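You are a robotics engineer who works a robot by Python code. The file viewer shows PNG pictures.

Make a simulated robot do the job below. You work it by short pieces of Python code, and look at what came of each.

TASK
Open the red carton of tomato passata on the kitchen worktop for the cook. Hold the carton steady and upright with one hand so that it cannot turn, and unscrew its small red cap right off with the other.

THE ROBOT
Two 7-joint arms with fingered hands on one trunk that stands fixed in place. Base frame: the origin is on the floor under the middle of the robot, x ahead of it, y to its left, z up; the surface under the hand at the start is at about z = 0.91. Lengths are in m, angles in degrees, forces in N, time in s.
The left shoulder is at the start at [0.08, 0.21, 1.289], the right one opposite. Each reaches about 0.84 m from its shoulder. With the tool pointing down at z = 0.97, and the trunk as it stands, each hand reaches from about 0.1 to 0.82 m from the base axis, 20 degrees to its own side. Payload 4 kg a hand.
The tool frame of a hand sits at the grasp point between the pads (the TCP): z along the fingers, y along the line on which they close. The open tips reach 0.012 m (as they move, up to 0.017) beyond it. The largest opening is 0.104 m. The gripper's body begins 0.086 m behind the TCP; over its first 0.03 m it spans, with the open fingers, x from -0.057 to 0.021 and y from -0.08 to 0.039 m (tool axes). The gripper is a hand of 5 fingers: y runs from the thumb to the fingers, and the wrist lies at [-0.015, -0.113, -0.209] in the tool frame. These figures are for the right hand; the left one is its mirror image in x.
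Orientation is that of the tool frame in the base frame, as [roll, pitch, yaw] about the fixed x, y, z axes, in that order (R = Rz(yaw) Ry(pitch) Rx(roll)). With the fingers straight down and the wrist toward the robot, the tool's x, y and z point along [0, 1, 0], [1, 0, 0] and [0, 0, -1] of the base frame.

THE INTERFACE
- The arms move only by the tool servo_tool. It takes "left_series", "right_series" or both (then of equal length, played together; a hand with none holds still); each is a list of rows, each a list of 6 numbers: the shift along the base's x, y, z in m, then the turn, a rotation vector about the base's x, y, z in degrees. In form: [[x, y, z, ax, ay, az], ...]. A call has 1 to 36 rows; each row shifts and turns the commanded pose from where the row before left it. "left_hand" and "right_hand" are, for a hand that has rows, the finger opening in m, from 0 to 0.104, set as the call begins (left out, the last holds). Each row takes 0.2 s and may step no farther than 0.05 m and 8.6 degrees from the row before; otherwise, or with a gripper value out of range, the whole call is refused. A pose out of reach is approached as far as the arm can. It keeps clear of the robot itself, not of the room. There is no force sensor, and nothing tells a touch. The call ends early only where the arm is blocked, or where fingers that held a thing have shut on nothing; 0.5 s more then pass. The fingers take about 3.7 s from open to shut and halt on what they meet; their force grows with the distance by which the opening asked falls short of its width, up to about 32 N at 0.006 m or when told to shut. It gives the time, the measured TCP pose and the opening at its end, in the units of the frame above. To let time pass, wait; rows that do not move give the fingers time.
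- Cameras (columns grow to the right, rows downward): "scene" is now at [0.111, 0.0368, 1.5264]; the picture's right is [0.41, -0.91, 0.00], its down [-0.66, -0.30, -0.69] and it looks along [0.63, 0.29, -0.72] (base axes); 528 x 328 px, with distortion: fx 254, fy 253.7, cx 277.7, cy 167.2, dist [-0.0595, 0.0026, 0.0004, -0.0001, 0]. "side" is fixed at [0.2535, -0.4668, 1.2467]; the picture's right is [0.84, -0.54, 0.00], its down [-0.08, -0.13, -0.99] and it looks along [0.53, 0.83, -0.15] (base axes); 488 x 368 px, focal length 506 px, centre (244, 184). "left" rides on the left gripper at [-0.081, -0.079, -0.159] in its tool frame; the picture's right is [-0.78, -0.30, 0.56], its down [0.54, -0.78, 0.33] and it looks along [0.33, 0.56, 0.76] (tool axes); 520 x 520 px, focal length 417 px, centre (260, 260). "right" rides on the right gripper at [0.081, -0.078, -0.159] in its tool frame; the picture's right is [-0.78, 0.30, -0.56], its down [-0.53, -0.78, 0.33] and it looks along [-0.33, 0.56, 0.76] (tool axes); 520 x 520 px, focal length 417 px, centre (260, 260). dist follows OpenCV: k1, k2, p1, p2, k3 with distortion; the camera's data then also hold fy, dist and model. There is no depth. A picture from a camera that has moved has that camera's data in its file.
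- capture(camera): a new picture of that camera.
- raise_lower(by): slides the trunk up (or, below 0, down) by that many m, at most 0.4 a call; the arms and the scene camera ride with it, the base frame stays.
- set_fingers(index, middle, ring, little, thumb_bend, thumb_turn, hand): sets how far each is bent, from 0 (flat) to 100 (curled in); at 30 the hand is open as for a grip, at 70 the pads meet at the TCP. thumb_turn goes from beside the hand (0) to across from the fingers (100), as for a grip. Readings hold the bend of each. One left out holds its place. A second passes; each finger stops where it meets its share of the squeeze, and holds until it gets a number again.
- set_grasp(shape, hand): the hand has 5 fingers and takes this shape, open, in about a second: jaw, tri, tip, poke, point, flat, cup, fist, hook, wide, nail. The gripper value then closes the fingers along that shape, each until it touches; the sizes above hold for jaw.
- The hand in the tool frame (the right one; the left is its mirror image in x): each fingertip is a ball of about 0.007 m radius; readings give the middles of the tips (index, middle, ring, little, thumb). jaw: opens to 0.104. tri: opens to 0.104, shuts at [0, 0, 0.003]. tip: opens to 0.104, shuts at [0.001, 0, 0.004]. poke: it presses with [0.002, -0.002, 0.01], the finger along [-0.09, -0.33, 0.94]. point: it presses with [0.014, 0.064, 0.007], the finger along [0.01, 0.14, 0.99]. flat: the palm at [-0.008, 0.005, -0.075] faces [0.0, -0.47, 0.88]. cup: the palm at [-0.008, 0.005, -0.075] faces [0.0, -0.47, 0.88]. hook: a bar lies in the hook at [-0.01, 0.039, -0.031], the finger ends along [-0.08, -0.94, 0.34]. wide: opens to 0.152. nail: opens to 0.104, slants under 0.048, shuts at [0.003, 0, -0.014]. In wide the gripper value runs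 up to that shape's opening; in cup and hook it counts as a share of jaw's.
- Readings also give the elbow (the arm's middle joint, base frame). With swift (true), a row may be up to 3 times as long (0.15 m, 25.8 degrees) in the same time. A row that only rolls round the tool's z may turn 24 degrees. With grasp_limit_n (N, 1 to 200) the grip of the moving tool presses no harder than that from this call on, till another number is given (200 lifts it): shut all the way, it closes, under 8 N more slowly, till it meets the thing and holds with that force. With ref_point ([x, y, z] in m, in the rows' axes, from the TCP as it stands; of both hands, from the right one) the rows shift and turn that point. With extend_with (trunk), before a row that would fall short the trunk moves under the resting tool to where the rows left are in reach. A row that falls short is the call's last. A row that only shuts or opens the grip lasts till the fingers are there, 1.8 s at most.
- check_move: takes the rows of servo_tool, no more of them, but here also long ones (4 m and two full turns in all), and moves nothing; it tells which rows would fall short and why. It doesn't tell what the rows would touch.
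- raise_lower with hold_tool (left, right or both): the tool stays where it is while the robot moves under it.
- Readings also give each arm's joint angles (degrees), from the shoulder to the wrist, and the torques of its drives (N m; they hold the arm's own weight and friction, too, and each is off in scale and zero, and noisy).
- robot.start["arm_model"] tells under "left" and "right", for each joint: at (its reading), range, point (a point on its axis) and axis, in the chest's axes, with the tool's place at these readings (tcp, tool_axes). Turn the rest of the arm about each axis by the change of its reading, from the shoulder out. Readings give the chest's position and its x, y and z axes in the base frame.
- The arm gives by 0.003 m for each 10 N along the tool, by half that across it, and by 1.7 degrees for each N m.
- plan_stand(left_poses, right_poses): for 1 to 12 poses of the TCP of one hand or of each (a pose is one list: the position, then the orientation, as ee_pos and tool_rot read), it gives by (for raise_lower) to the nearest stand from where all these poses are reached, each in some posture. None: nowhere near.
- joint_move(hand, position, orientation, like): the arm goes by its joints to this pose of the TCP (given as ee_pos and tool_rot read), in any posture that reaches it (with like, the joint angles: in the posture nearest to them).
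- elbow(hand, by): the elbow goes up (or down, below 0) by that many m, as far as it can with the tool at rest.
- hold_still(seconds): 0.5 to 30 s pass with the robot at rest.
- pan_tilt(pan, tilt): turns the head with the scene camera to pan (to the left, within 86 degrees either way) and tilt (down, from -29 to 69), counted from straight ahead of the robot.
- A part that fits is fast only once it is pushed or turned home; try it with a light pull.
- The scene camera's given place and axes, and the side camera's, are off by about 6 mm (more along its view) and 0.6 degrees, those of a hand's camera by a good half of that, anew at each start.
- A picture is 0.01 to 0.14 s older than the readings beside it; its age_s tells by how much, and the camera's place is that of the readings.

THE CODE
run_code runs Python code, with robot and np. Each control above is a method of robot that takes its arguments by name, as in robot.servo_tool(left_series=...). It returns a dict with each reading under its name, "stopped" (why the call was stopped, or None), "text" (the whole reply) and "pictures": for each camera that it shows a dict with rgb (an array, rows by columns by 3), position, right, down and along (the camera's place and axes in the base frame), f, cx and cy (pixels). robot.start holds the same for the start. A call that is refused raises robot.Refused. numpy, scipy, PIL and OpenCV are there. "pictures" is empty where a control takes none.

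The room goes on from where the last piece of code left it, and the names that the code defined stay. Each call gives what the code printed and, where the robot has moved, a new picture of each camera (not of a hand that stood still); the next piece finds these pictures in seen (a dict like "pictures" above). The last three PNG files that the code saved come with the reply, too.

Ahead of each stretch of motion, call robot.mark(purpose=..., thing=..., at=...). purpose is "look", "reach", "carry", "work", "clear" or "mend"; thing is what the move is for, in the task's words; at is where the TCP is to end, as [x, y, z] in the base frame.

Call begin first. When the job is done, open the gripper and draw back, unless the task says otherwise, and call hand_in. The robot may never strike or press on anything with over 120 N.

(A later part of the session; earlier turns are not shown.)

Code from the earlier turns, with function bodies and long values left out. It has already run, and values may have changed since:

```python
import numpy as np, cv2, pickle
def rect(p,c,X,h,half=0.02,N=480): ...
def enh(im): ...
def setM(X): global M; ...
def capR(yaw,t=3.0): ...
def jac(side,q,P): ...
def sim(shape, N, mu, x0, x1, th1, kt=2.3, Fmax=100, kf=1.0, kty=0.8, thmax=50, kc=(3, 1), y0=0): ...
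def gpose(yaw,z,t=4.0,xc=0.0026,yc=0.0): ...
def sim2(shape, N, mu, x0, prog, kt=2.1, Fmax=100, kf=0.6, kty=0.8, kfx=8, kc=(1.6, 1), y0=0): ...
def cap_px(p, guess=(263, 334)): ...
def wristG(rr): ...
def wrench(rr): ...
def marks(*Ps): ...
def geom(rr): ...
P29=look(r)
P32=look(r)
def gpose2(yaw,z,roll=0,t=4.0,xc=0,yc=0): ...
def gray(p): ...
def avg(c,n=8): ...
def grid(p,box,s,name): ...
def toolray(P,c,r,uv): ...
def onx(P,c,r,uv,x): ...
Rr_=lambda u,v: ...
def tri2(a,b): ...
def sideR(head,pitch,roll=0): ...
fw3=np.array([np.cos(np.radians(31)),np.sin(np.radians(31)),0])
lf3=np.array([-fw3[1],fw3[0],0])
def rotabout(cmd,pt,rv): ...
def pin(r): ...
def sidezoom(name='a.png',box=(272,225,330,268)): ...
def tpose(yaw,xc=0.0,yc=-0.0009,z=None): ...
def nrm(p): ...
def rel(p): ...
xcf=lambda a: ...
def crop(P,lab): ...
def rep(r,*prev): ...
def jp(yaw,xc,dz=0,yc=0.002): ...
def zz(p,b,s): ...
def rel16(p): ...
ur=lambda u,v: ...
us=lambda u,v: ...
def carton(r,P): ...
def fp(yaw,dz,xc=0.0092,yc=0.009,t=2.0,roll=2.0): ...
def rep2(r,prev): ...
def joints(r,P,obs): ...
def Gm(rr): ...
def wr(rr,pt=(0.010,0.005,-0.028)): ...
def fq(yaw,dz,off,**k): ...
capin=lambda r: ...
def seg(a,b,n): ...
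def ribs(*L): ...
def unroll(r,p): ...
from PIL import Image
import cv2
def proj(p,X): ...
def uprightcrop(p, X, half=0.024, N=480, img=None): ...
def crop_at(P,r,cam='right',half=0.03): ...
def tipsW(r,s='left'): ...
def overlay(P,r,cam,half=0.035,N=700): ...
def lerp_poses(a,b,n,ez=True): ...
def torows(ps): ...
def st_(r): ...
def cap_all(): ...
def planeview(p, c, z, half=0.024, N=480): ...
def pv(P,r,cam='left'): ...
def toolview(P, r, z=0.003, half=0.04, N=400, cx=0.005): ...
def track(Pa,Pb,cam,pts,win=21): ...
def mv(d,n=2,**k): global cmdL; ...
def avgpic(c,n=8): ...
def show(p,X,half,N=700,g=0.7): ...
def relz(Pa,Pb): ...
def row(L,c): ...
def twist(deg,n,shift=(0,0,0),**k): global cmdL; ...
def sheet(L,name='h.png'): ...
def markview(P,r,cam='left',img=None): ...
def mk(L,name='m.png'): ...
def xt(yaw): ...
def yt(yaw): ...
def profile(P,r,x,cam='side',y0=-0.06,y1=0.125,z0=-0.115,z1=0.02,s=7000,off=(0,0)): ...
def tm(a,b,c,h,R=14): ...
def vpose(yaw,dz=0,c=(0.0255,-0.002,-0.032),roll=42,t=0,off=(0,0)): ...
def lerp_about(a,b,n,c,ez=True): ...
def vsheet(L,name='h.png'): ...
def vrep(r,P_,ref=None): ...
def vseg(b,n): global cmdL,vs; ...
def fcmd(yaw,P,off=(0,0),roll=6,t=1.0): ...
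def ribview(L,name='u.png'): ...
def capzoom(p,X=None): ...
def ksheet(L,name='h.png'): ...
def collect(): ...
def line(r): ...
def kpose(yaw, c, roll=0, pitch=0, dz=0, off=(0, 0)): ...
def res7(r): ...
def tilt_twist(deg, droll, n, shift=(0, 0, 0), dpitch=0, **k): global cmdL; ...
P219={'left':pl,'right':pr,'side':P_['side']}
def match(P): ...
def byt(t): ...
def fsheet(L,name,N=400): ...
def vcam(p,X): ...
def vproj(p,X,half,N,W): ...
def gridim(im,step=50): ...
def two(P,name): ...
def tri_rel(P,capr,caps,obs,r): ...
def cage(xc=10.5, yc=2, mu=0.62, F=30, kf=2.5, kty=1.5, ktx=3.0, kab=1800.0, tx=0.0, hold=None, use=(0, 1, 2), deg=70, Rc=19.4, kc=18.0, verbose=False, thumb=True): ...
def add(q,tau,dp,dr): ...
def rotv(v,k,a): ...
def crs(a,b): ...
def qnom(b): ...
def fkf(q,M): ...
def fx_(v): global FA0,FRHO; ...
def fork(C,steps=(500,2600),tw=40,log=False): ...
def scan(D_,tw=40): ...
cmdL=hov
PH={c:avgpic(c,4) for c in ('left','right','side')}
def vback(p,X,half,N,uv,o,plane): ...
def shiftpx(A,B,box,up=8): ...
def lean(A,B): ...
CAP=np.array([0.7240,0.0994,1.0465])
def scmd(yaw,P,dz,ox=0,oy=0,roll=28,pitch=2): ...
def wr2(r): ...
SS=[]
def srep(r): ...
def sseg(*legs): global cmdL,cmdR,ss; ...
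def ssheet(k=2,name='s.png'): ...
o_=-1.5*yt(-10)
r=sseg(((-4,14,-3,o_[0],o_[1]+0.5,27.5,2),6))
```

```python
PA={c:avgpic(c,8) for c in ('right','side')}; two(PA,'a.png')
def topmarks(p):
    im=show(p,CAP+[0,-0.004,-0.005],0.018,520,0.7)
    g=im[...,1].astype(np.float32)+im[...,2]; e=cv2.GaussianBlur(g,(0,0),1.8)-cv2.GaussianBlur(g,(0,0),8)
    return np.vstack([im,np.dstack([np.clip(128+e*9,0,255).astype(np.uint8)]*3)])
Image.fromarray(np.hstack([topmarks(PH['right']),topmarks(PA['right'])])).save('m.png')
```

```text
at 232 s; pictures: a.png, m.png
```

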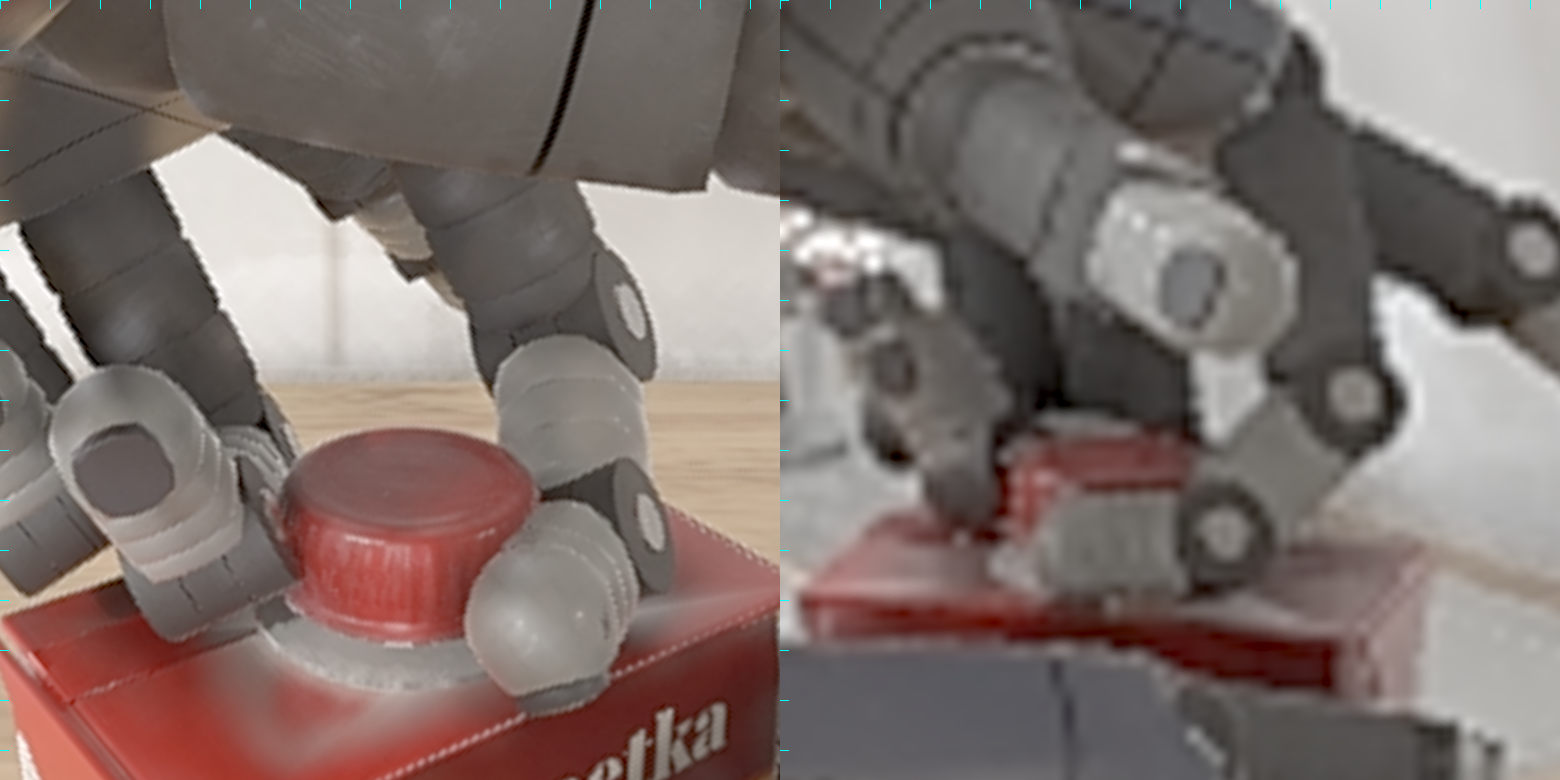

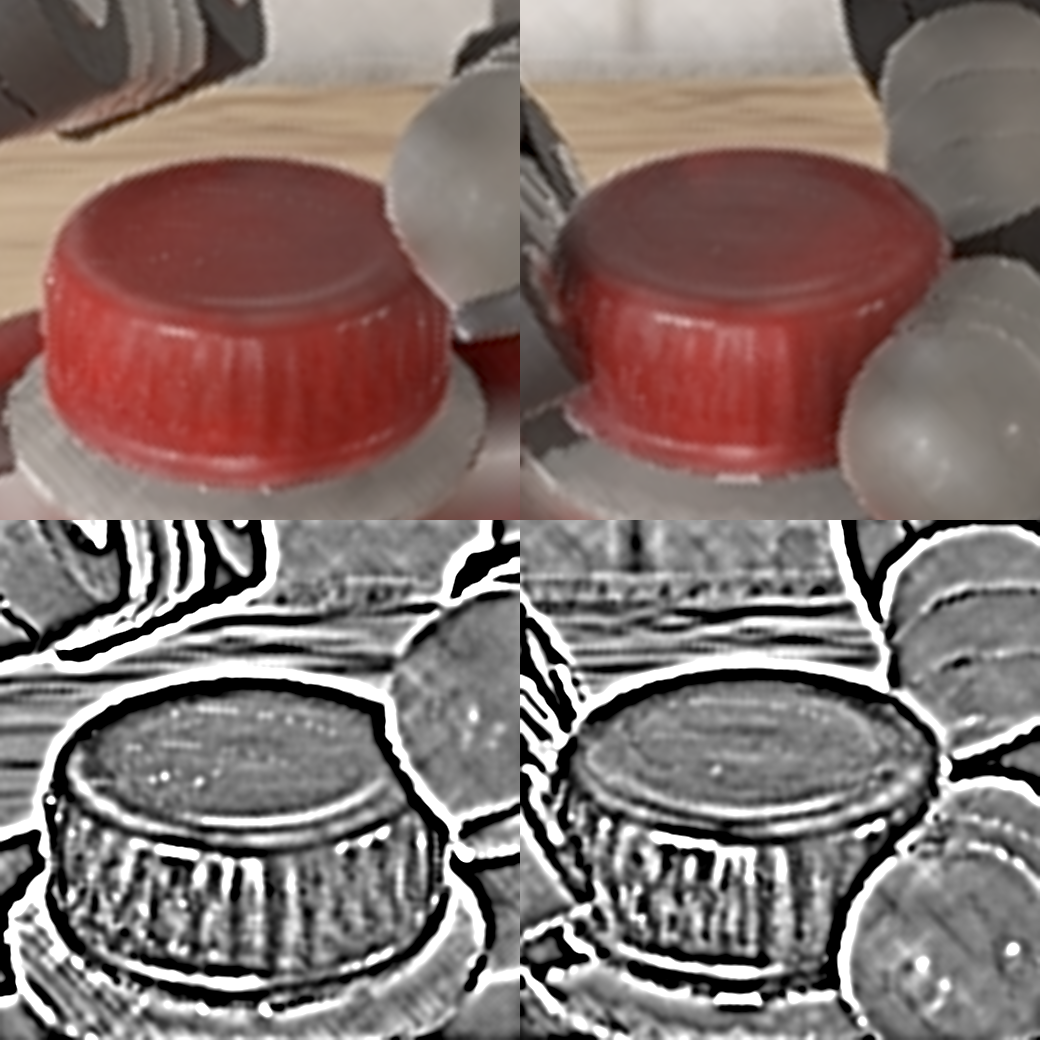

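```python
tri_rel(PA,(409,480),(327,450),{'idxDIP':((652,523),(444,533),7.3),'idxPIP':((630,311),(572,396),7.8),'idxTip':((545,620),(305,548),0),'ringDIP':((272,518),(226,468),7.3),'ringTip':((128,447),(135,365),0)},r)
```

```text
231.7 [177.8, 26.9, 84.4] offs [20. 21.] [-63. -30.] tips [[-2.7, -13.799999999999999, -25.9], [23.099999999999998, -13.4, -56.800000000000004]]
   idxDIP rel cap (x left,y fwd,up) [-19.1   0.8  -7.7] tool [ -7.1   1.7 -21.1] [-0.  1.  1. -2.]
   idxPIP rel cap (x left,y fwd,up) [-16.2  22.6   7.3] tool [-11.4  24.  -34.9] [ 0.  2.  2. -6.]
   idxTip rel cap (x left,y fwd,up) [-14.7 -13.5  -7.8] tool [ -3.2 -12.6 -23.6] [ 0. -0. -1.  1.]
   ringDIP rel cap (x left,y fwd,up) [20.2 -5.4 -5.8] tool [ 27.1  -3.8 -40.8] [-0.  2.  3. -6.]
   ringTip rel cap (x left,y fwd,up) [ 26.2 -12.1   8.5] tool [ 26.   -9.9 -56.5] [-0.  1.  1. -3.]
at 232 s; pictures: none, as the robot has not moved
```

```python
r=sseg(((-12,14,-1.2,-2.2,2.8,23.5,2),3))
r=robot.set_fingers(ring=90,hand='left'); st_(r); srep(r); ssheet(2)
```

```text
233.1 None fingers w 0.0783 [0.7189, 0.0777, 1.015] [178.1, 23.6, 77.3] [84, 2, 96, 100, 33, 30] I [ -4.3 -14.2 -25.3] M [ 11.2 103.9 -17.5] R [ 25.1 -13.7 -56.5] T [-91.5 -43.3 -39.3] {'fw': 1.4, 'lf': 2.9, 'Fz': -12.0, 'M': [0.09, 0.02], 'T': -0.02}
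   mid-CAP [-2.3  1.4 -3.6] W [  1.78   4.5  -13.     0.04   0.    -0.68] [ 1.69 -7.18 -1.13 -5.1  -2.55 -1.57 -0.69] [-0.    -0.015  0.009 -0.545  0.441  0.713]
   R [0.7275, 0.1003, 0.9962] [-0.44 -0.52  1.05] [3.35, 10.53, 0.73, 5.33, -0.06, -0.53, -0.11] [0.0019, 0.0014, 1.2906] foot ([0.12, 0.0], 0.96) top ([-0.25, 0.0], 0.86)
234.6 None fingers w 0.0776 [0.7178, 0.0799, 1.0178] [178.0, 23.0, 77.4] [84, 2, 92, 100, 33, 30] I [ -5. -13. -24.] M [ 11.2 103.9 -17.5] R [ 27.7 -17.3 -48.6] T [-91.5 -43.3 -39.3] {'fw': 3.3, 'lf': -2.0, 'Fz': -14.0, 'M': [-0.13, 0.03], 'T': 0.15}
   mid-CAP [-3.6  3.3 -0.6] W [  6.53   0.83 -15.9   -0.01   0.    -0.29] [ 0.72 -8.41 -1.41 -5.96 -1.63 -0.77 -0.36] [-0.    -0.015  0.009 -0.549  0.433  0.715]
   R [0.7276, 0.1005, 0.9961] [-0.41 -0.5   0.85] [1.7, 11.57, 0.13, 6.17, -0.28, -0.56, -0.08] [0.0015, 0.0019, 1.2907] foot ([0.0, -0.12], 0.97) top ([-0.12, -0.12], 0.84)
at 235 s; pictures: scene, left, side, s.png
```

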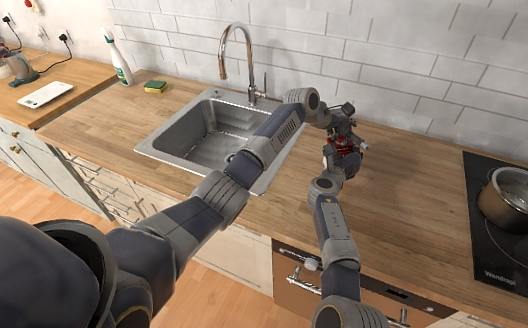

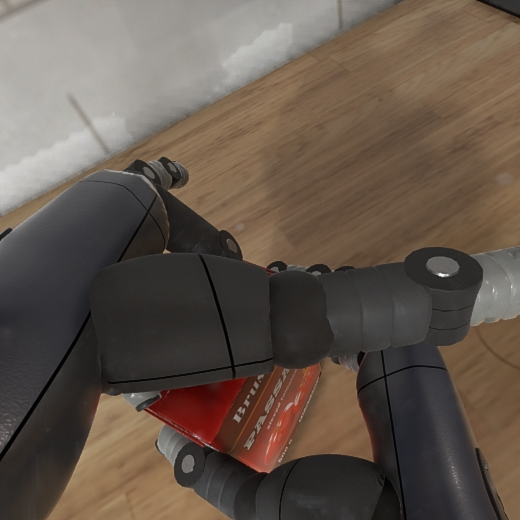

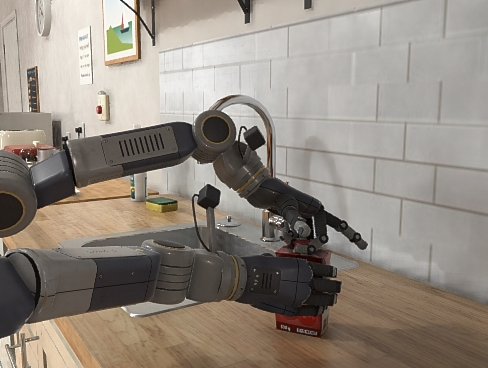

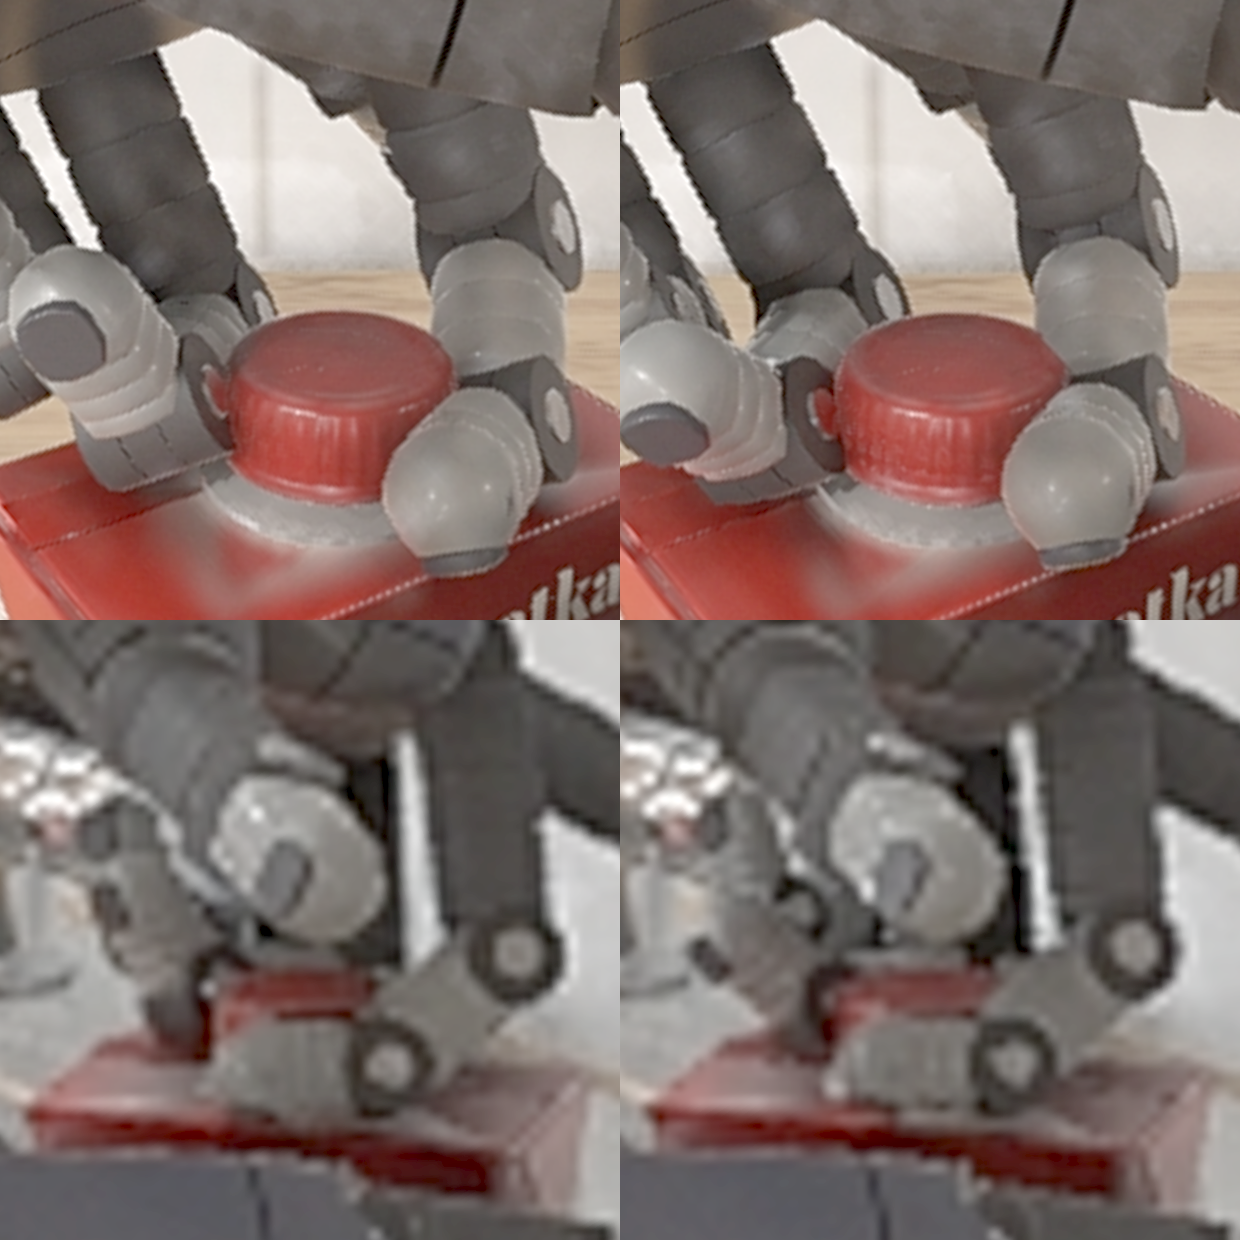

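```python
r=sseg(((10,12,0.3,-4.2,3.0,21,2),6))
PA={c:avgpic(c,8) for c in ('right','side')}; two(PA,'a.png')
Image.fromarray(np.hstack([topmarks(PH['right']),topmarks(PA['right'])])).save('m.png')
```

```text
236.3 None fingers w 0.0767 [0.7263, 0.08, 1.0162] [178.0, 20.5, 98.1] [86, 2, 92, 100, 33, 30] I [ -4.8 -17.2 -26.6] M [ 11.2 103.9 -17.5] R [ 27.6 -16.4 -49. ] T [-91.5 -43.3 -39.3] {'fw': 1.3, 'lf': 0.8, 'Fz': -10.7, 'M': [-0.1, -0.01], 'T': 0.81}
   mid-CAP [-3.2  1.6 -1.2] W [  0.28   2.47 -11.76   0.01  -0.02   0.4 ] [ 1.92 -8.33 -1.01 -4.35 -0.85 -1.59  0.15] [ 0.005 -0.015  0.008 -0.664  0.179  0.726]
   R [0.7277, 0.1, 0.9979] [-0.27 -0.65  1.64] [2.59, 10.48, 0.29, 4.82, -0.2, -0.93, -0.1] [0.0031, 0.0004, 1.2902] foot ([0.88, -0.12], 0.86) top ([0.0, 0.12], 0.79)
at 236 s; pictures: scene, left, side, a.png, m.png
```

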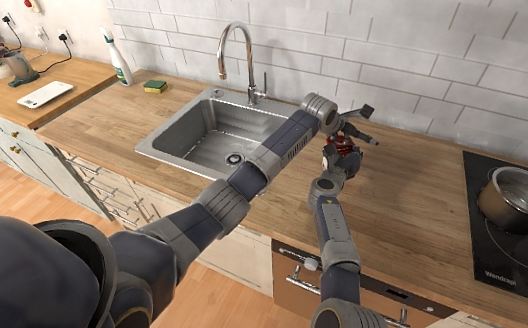

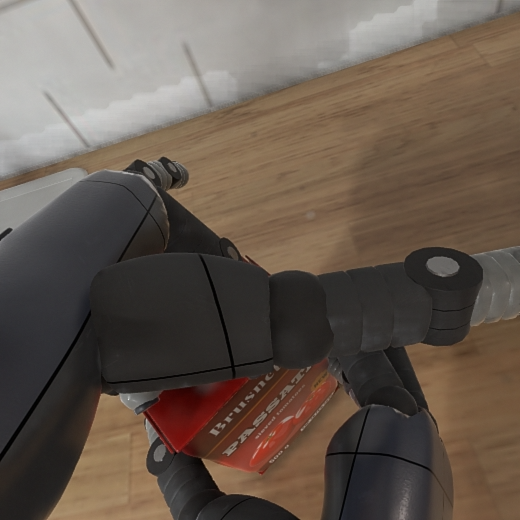

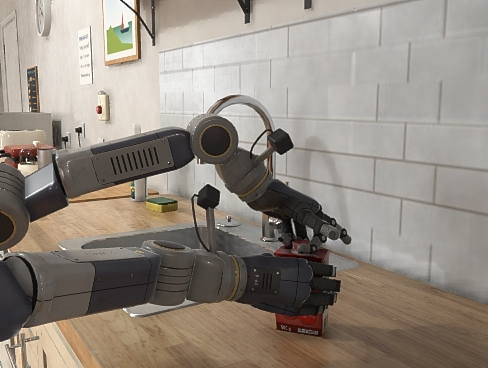

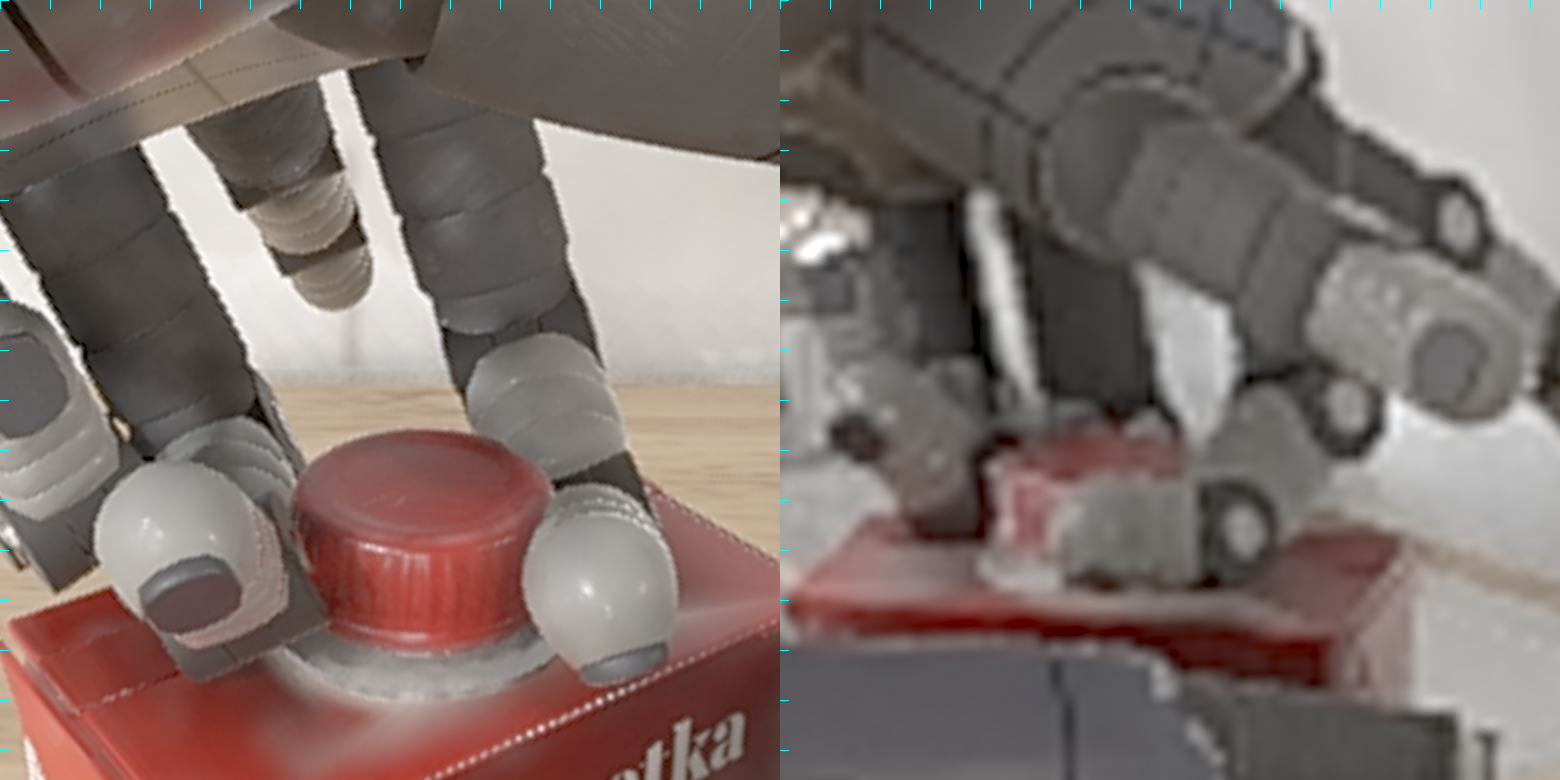

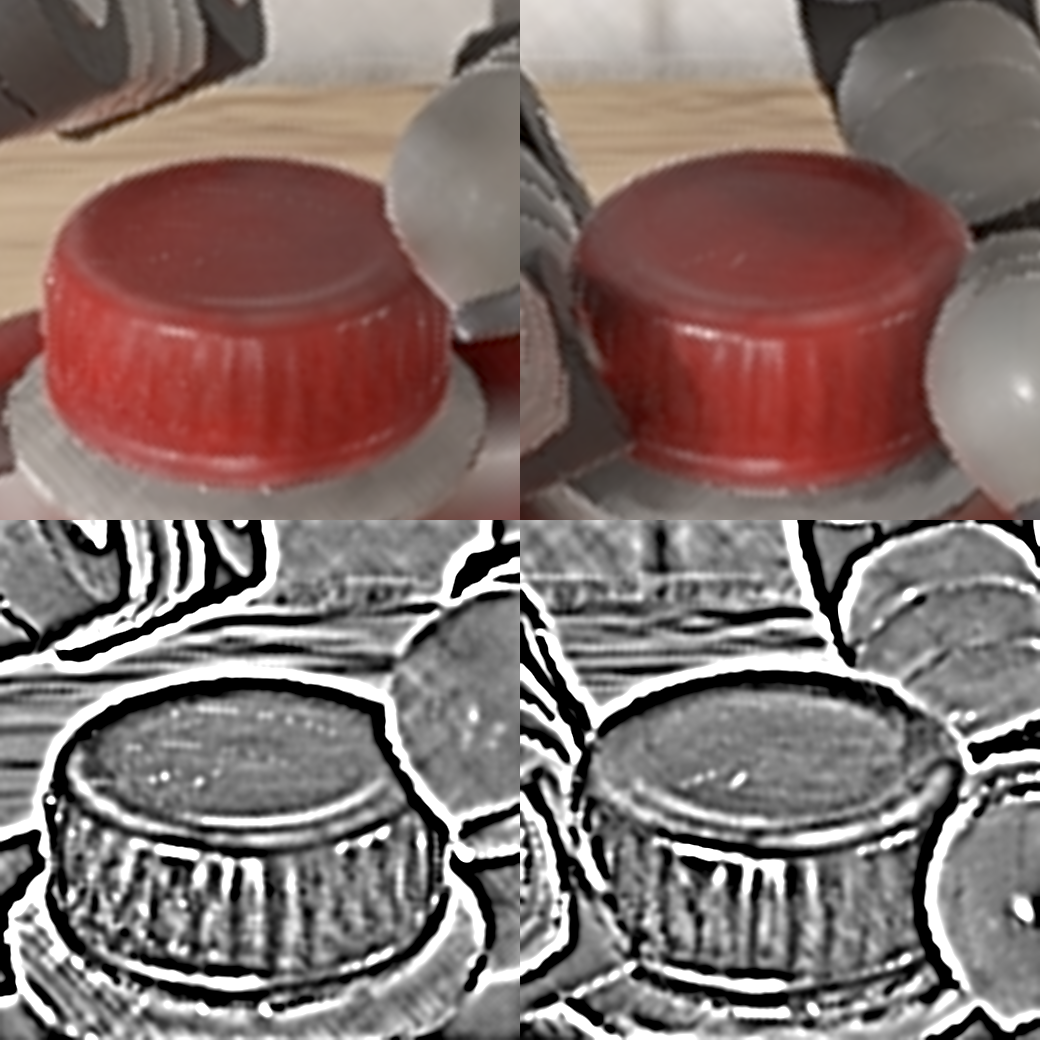

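```python
def topv(p,z=1.0445,c=None,half=0.02,N=520):
    im=planeview(p,CAP+[0,-0.003,0] if c is None else c,z,half,N)
    g=im[...,1].astype(np.float32)+im[...,2]; e=cv2.GaussianBlur(g,(0,0),2.2)-cv2.GaussianBlur(g,(0,0),10)
    return im,np.dstack([np.clip(128+e*12,0,255).astype(np.uint8)]*3)
PA['right']=avgpic('right',16)
L_=[P219['right'],PH['right'],PA['right']]
Image.fromarray(np.vstack([np.hstack([topv(p)[1] for p in L_]),np.hstack([topv(p,1.030,half=0.05)[0] for p in L_])])).save('m.png')
```

```text
code115:11: RuntimeWarning: invalid value encountered in power
  return np.clip(255*(im/255.)**0.75,0,255).astype(np.uint8).copy()
code115:11: RuntimeWarning: invalid value encountered in cast
  return np.clip(255*(im/255.)**0.75,0,255).astype(np.uint8).copy()
at 236 s; pictures: m.png
```

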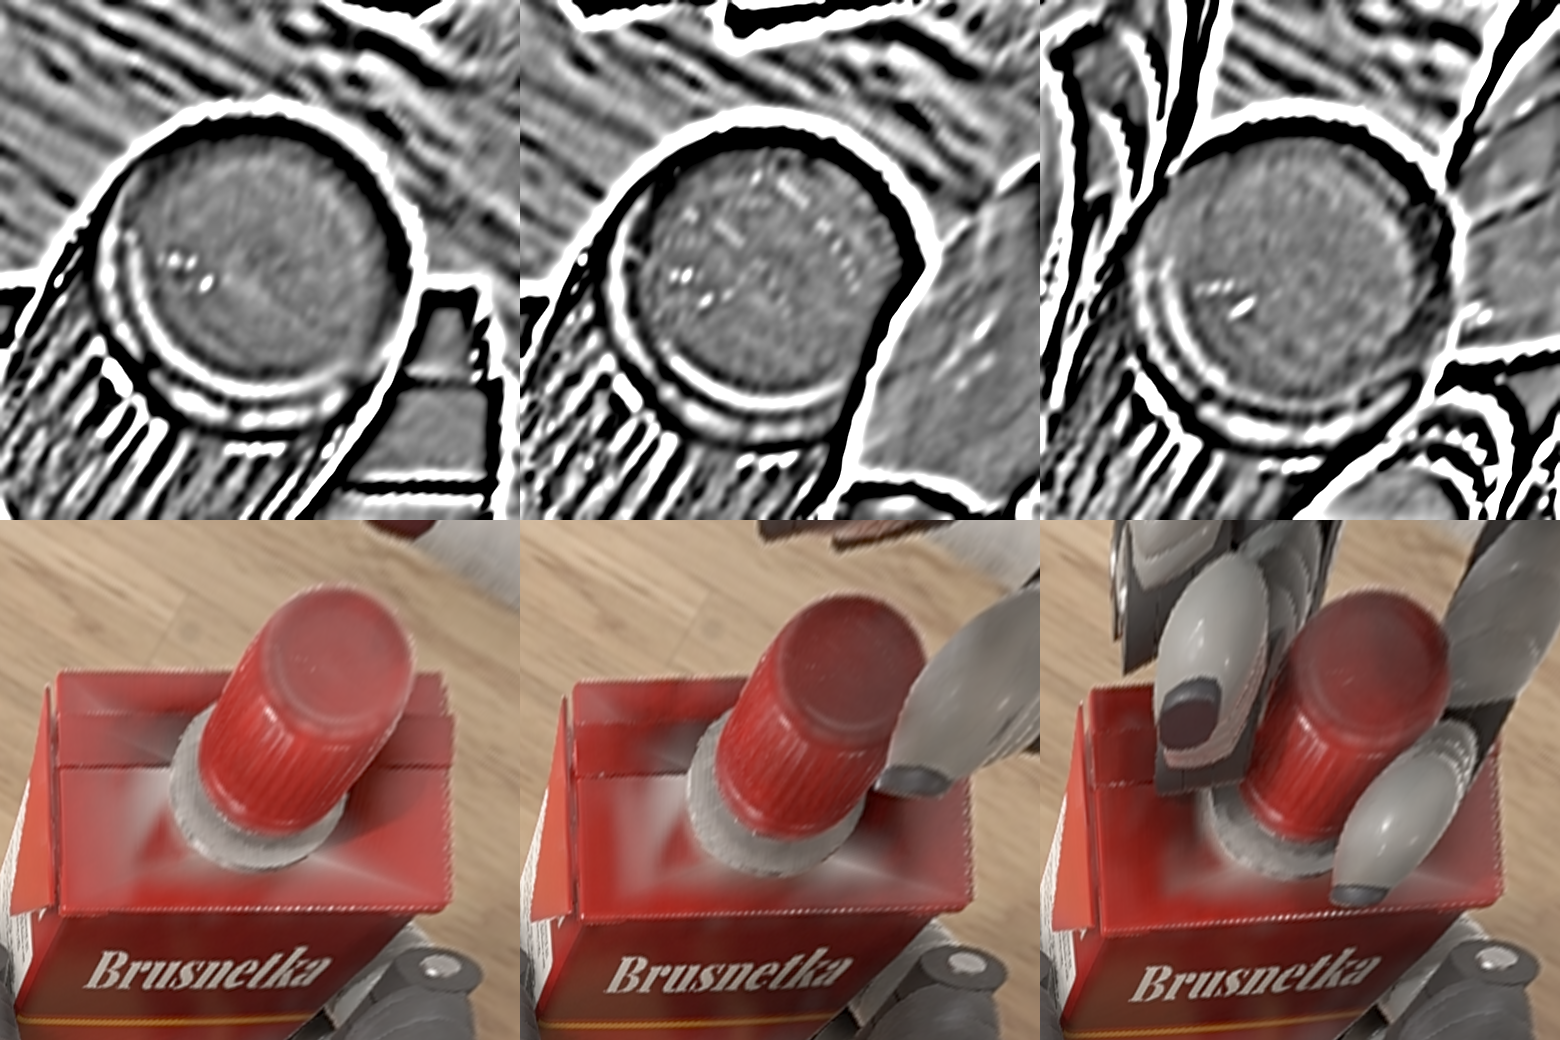

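```python
import warnings; warnings.filterwarnings('ignore')
Image.fromarray(np.hstack([topv(p,1.030,half=0.05)[0] for p in (P29['right'],P32['right'],SS[4][1]['right'])])).save('n.png')
def tv2(p,c):
    im,e=topv(p,1.0445,c,0.016,768)
    im=np.clip((im.astype(np.float32)-im[384,384])*3+128,0,255).astype(np.uint8)
    for rr_ in (0.0105,0.013): 
        for x in (im,e): cv2.circle(x,(384,384),int(rr_/0.016*384),(0,255,0),1)
    for x in (im,e): cv2.drawMarker(x,(384,384),(0,255,0))
    return np.vstack([im,e])
c0_=CAP+[0,-0.003,0]; px=0.04/520
cs=[c0_-(u-260)*px*np.array(lf3)-(v-260)*px*np.array(fw3) for u,v in ((254,262),(257,273))]
Image.fromarray(np.hstack([tv2(P219['right'],cs[0]),tv2(PA['right'],cs[1])])).save('m.png')
```

```text
at 236 s; pictures: n.png, m.png
```

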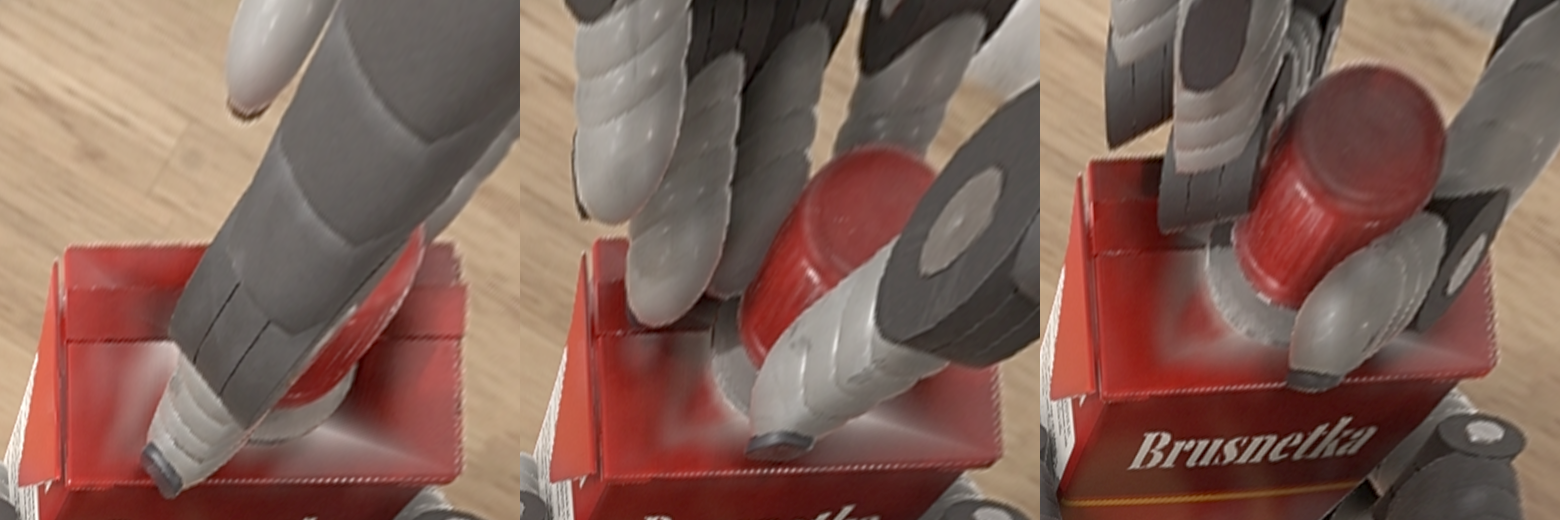

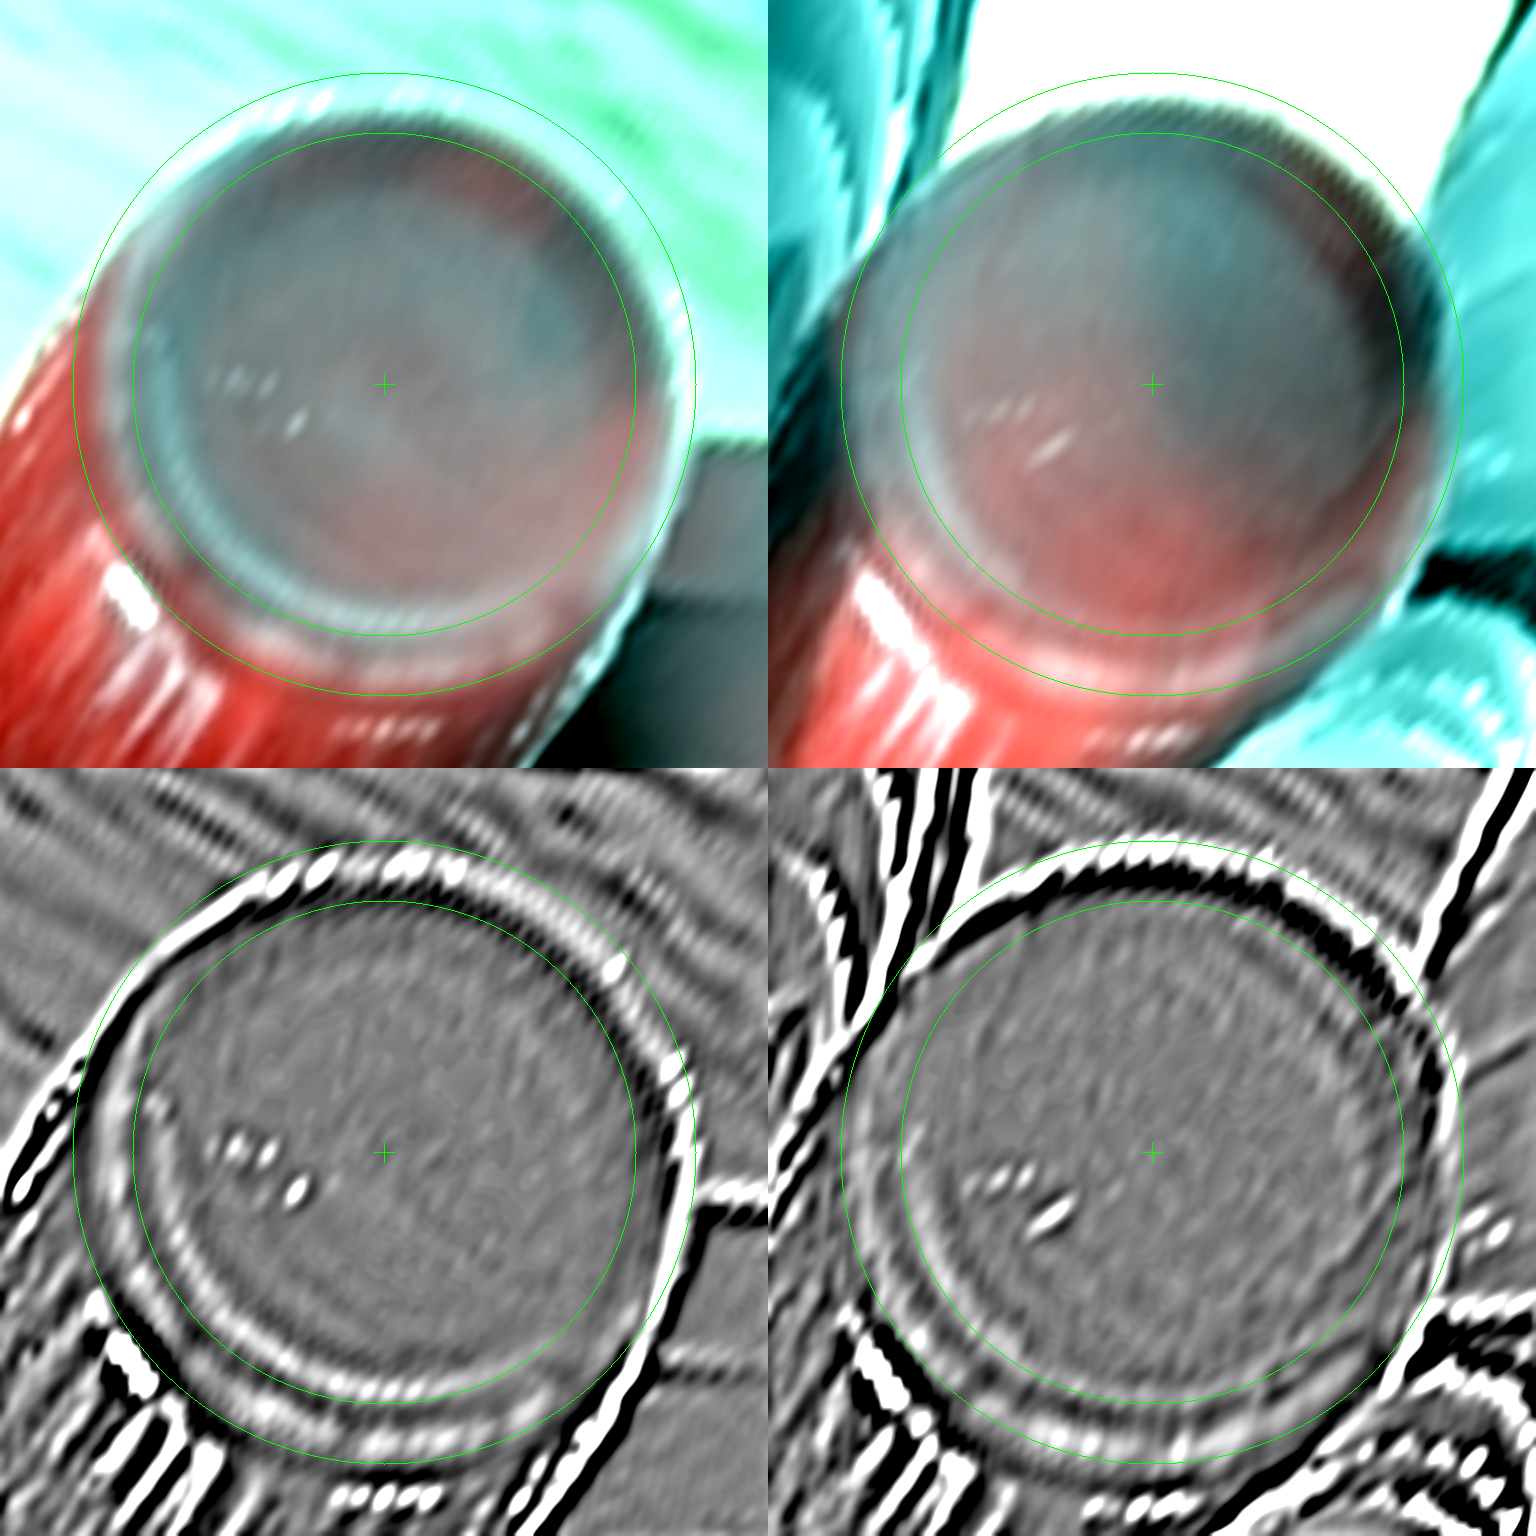

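```python
P236=PA
r=sseg(((25,12,0.0,-4.0,1.0,21,2),5))
PA={c:avgpic(c,12) for c in ('right','side')}; two(PA,'a.png')
def tsheet(L_): Image.fromarray(np.vstack([np.hstack([topv(p)[1] for p in L_]),np.hstack([topv(p,1.030,half=0.05)[0] for p in L_])])).save('m.png')
tsheet([P219['right'],P236['right'],PA['right']])
```

```text
237.8 None fingers w 0.0825 [0.7283, 0.0795, 1.0181] [177.7, 20.6, 114.2] [82, 2, 91, 100, 33, 30] I [ -3.6  -8.  -22.1] M [ 11.2 103.9 -17.5] R [ 23.7 -13.9 -45.7] T [-91.5 -43.3 -39.3] {'fw': 12.0, 'lf': -6.5, 'Fz': -16.5, 'M': [0.18, -0.04], 'T': 0.34}
   mid-CAP [-7.  -1.2  0.6] W [ 13.89   2.4  -16.62   0.07  -0.02  -0.11] [ 2.14 -7.8  -0.74 -6.37 -1.63 -0.42 -0.17] [ 0.009 -0.013  0.008 -0.691 -0.014  0.722]
   R [0.7309, 0.1011, 0.9968] [-0.31 -0.43  1.23] [1.4, 10.59, -0.15, 5.21, -0.28, -1.24, 0.03] [0.0008, 0.0, 1.29] foot ([0.88, -0.88], 0.95) top ([2.0, -0.62], 0.6)
at 238 s; pictures: scene, left, side, a.png, m.png
```

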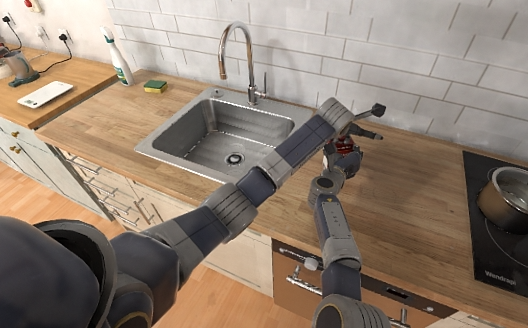

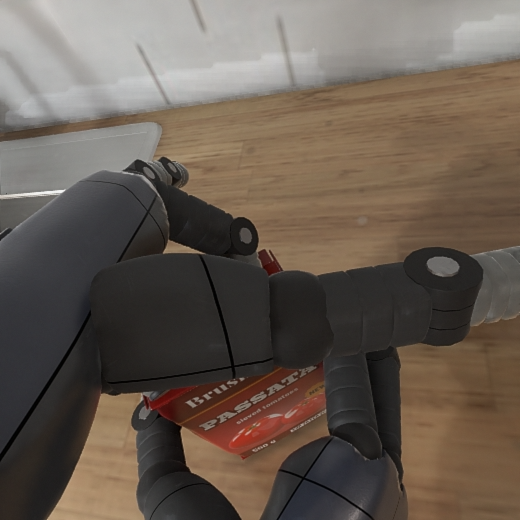

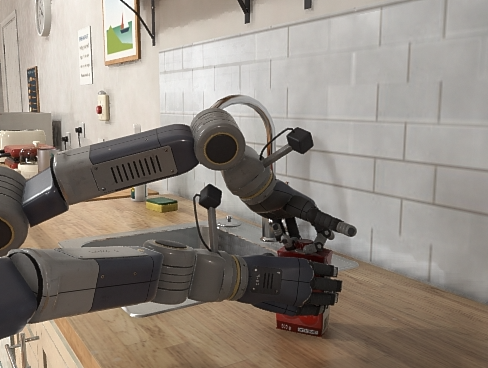

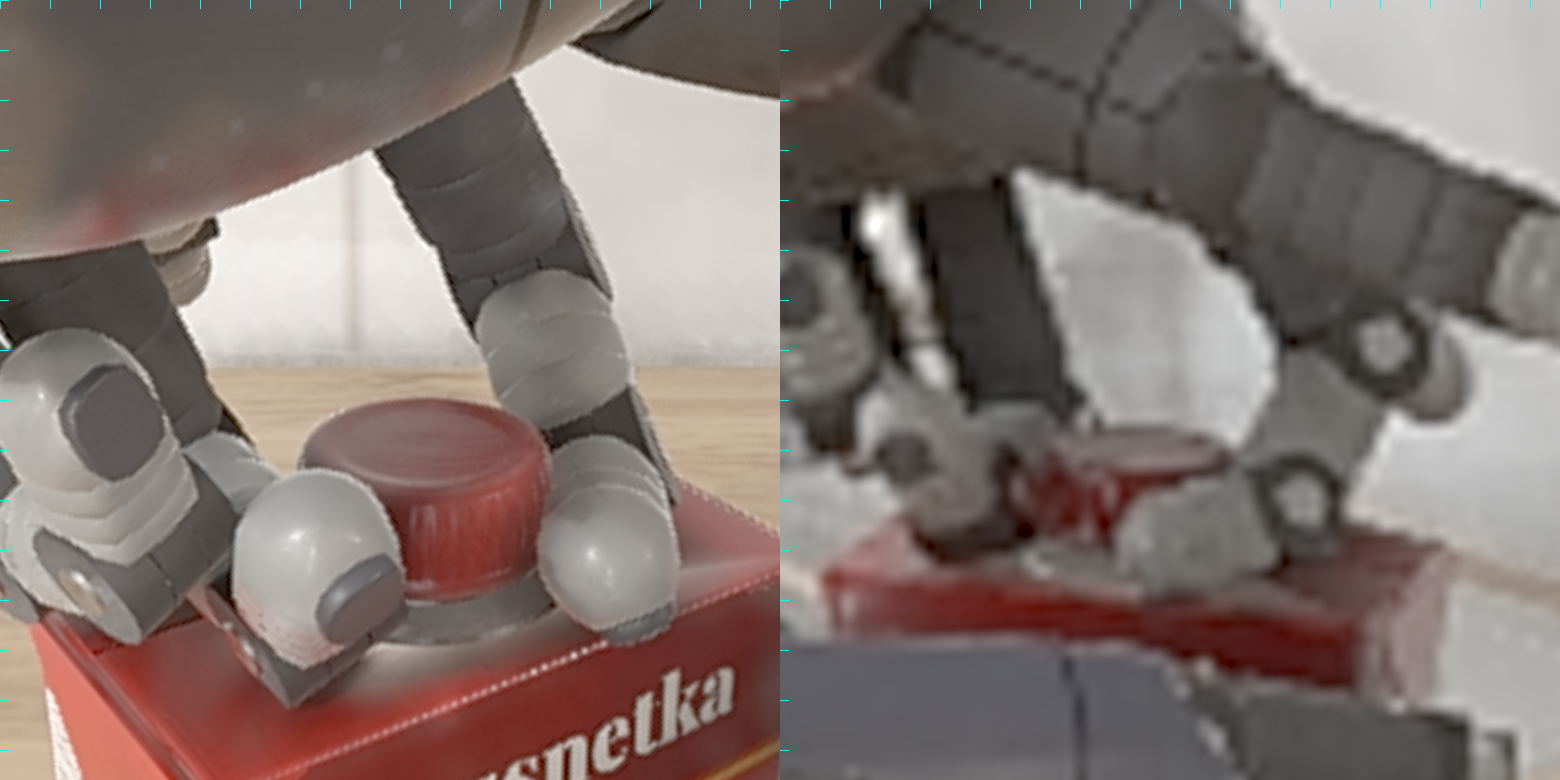

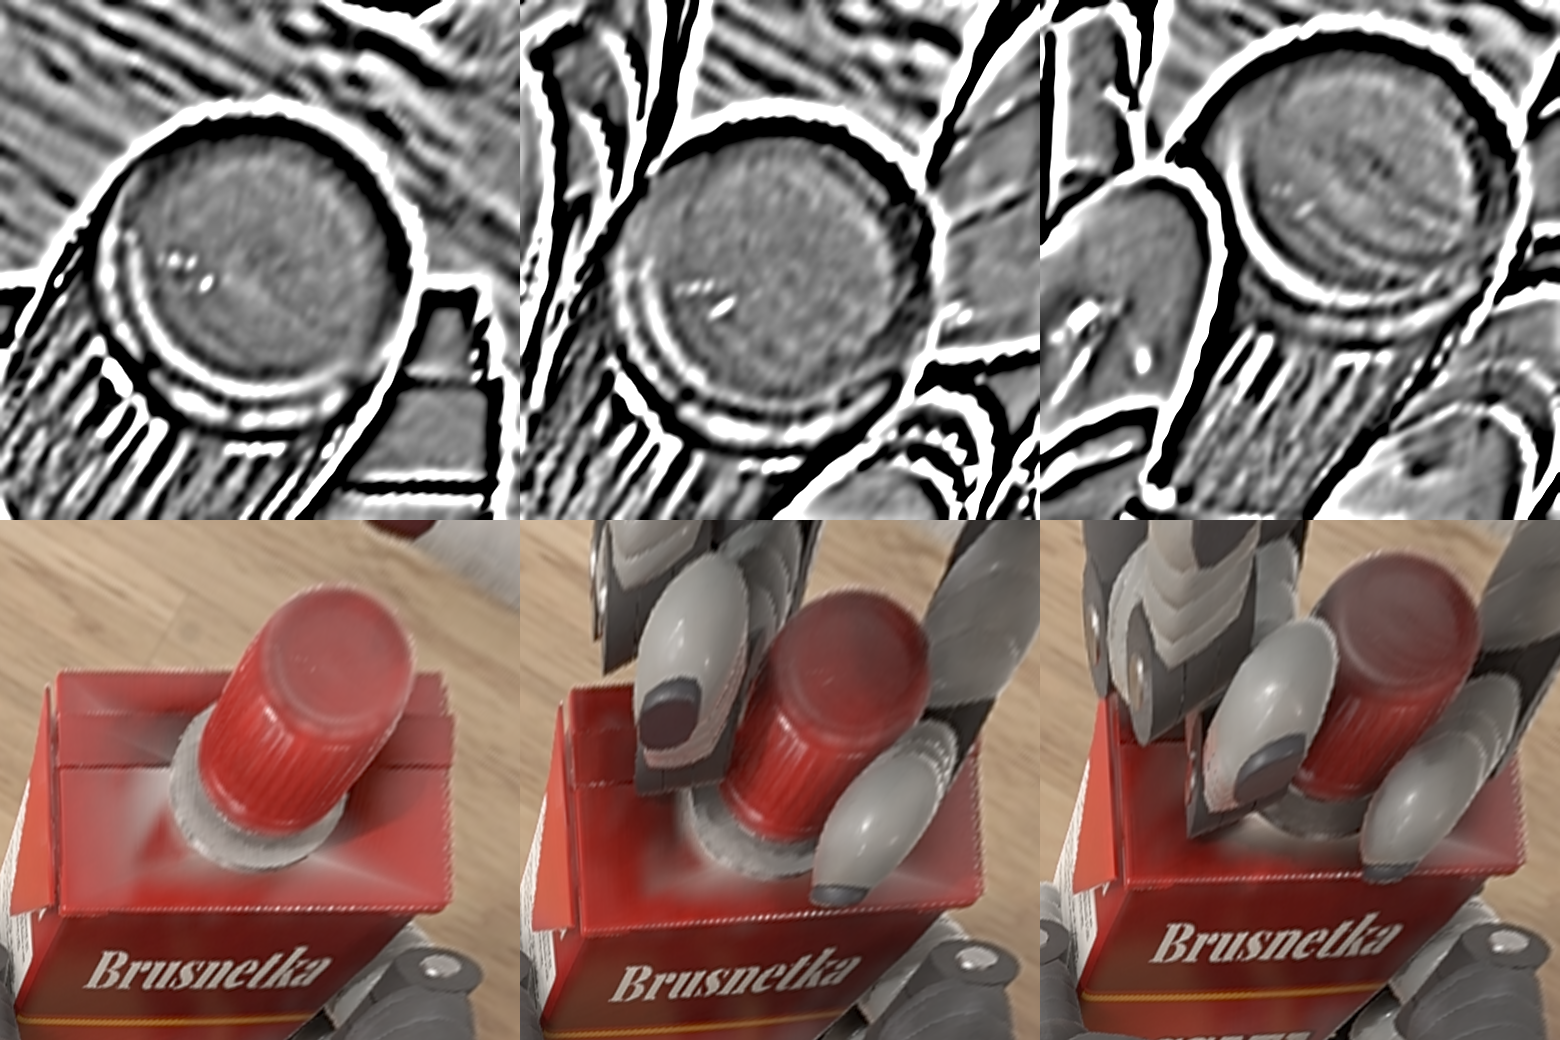

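```python
print(r['text'][:700])
robot.mark(purpose='mend',thing='red carton of tomato passata',at=scmd(12,10,0,-11,-1,21,2)[0].round(4).tolist())
P238=PA
r=sseg(((14,12,0.3,-10.0,-1.0,21,2),4))
PA={c:avgpic(c,12) for c in ('right','side')}; two(PA,'a.png')
tsheet([P219['right'],P236['right'],PA['right']])
```

```text
time: 237.8
left_ee_pos: [0.7283, 0.0795, 1.0181]
left_tool_rot: [177.7, 20.6, 114.2]
left_gripper_width: 0.0825
left_shape: fingers
left_bend: [82.0, 2.0, 91.0, 100.0, 33.0, 30.0]
left_fingertips: [[-0.0036, -0.008, -0.0221], [0.0112, 0.1039, -0.0175], [0.0237, -0.0139, -0.0457], [0.0354, -0.0093, -0.0665], [-0.0915, -0.0433, -0.0393]]
left_joint angles: [2.9, 57.5, -33.4, 53.4, 9.6, -64.7, 57.9]
left_joint torques: [2.45, 14.96, 1.64, 0.69, -2.05, 0.45, -0.07]
left_elbow: [0.3224, 0.2343, 1.1161]
right_ee_pos: [0.7309, 0.1011, 0.9968]
right_tool_rot: [178.4, -72.2, 33.8]
right_gripper_width: 0.0626
right_shape: jaw
right_bend: [44.0, 44.0, 44.0, 49.0, 50.0, 99.0]
right_fingertips: [[0.0062
239.1 None fingers w 0.082 [0.7207, 0.0795, 1.0171] [177.8, 20.9, 103.5] [80, 2, 90, 100, 33, 30] I [ -4.9  -3.1 -20.9] M [ 11.2 103.9 -17.5] R [ 23.3 -13.7 -44.5] T [-91.5 -43.3 -39.3] {'fw': 5.0, 'lf': -4.4, 'Fz': -12.4, 'M': [-0.09, -0.0], 'T': 0.2}
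   mid-CAP [-10.9   0.7  -0.5] W [  6.68  -0.02 -13.24   0.01  -0.01  -0.12] [ 0.37 -7.81 -0.83 -4.38 -0.53 -0.7  -0.16] [ 0.007 -0.014  0.008 -0.68   0.12   0.723]
   R [0.7295, 0.1003, 0.9969] [-0.38 -0.6   0.85] [0.7, 11.3, -0.18, 5.06, -0.21, -0.57, -0.06] [0.0035, 0.0012, 1.2901] foot ([1.12, -0.12], 0.92) top ([1.38, 0.12], 0.61)
at 239 s; pictures: scene, left, side, a.png, m.png
```

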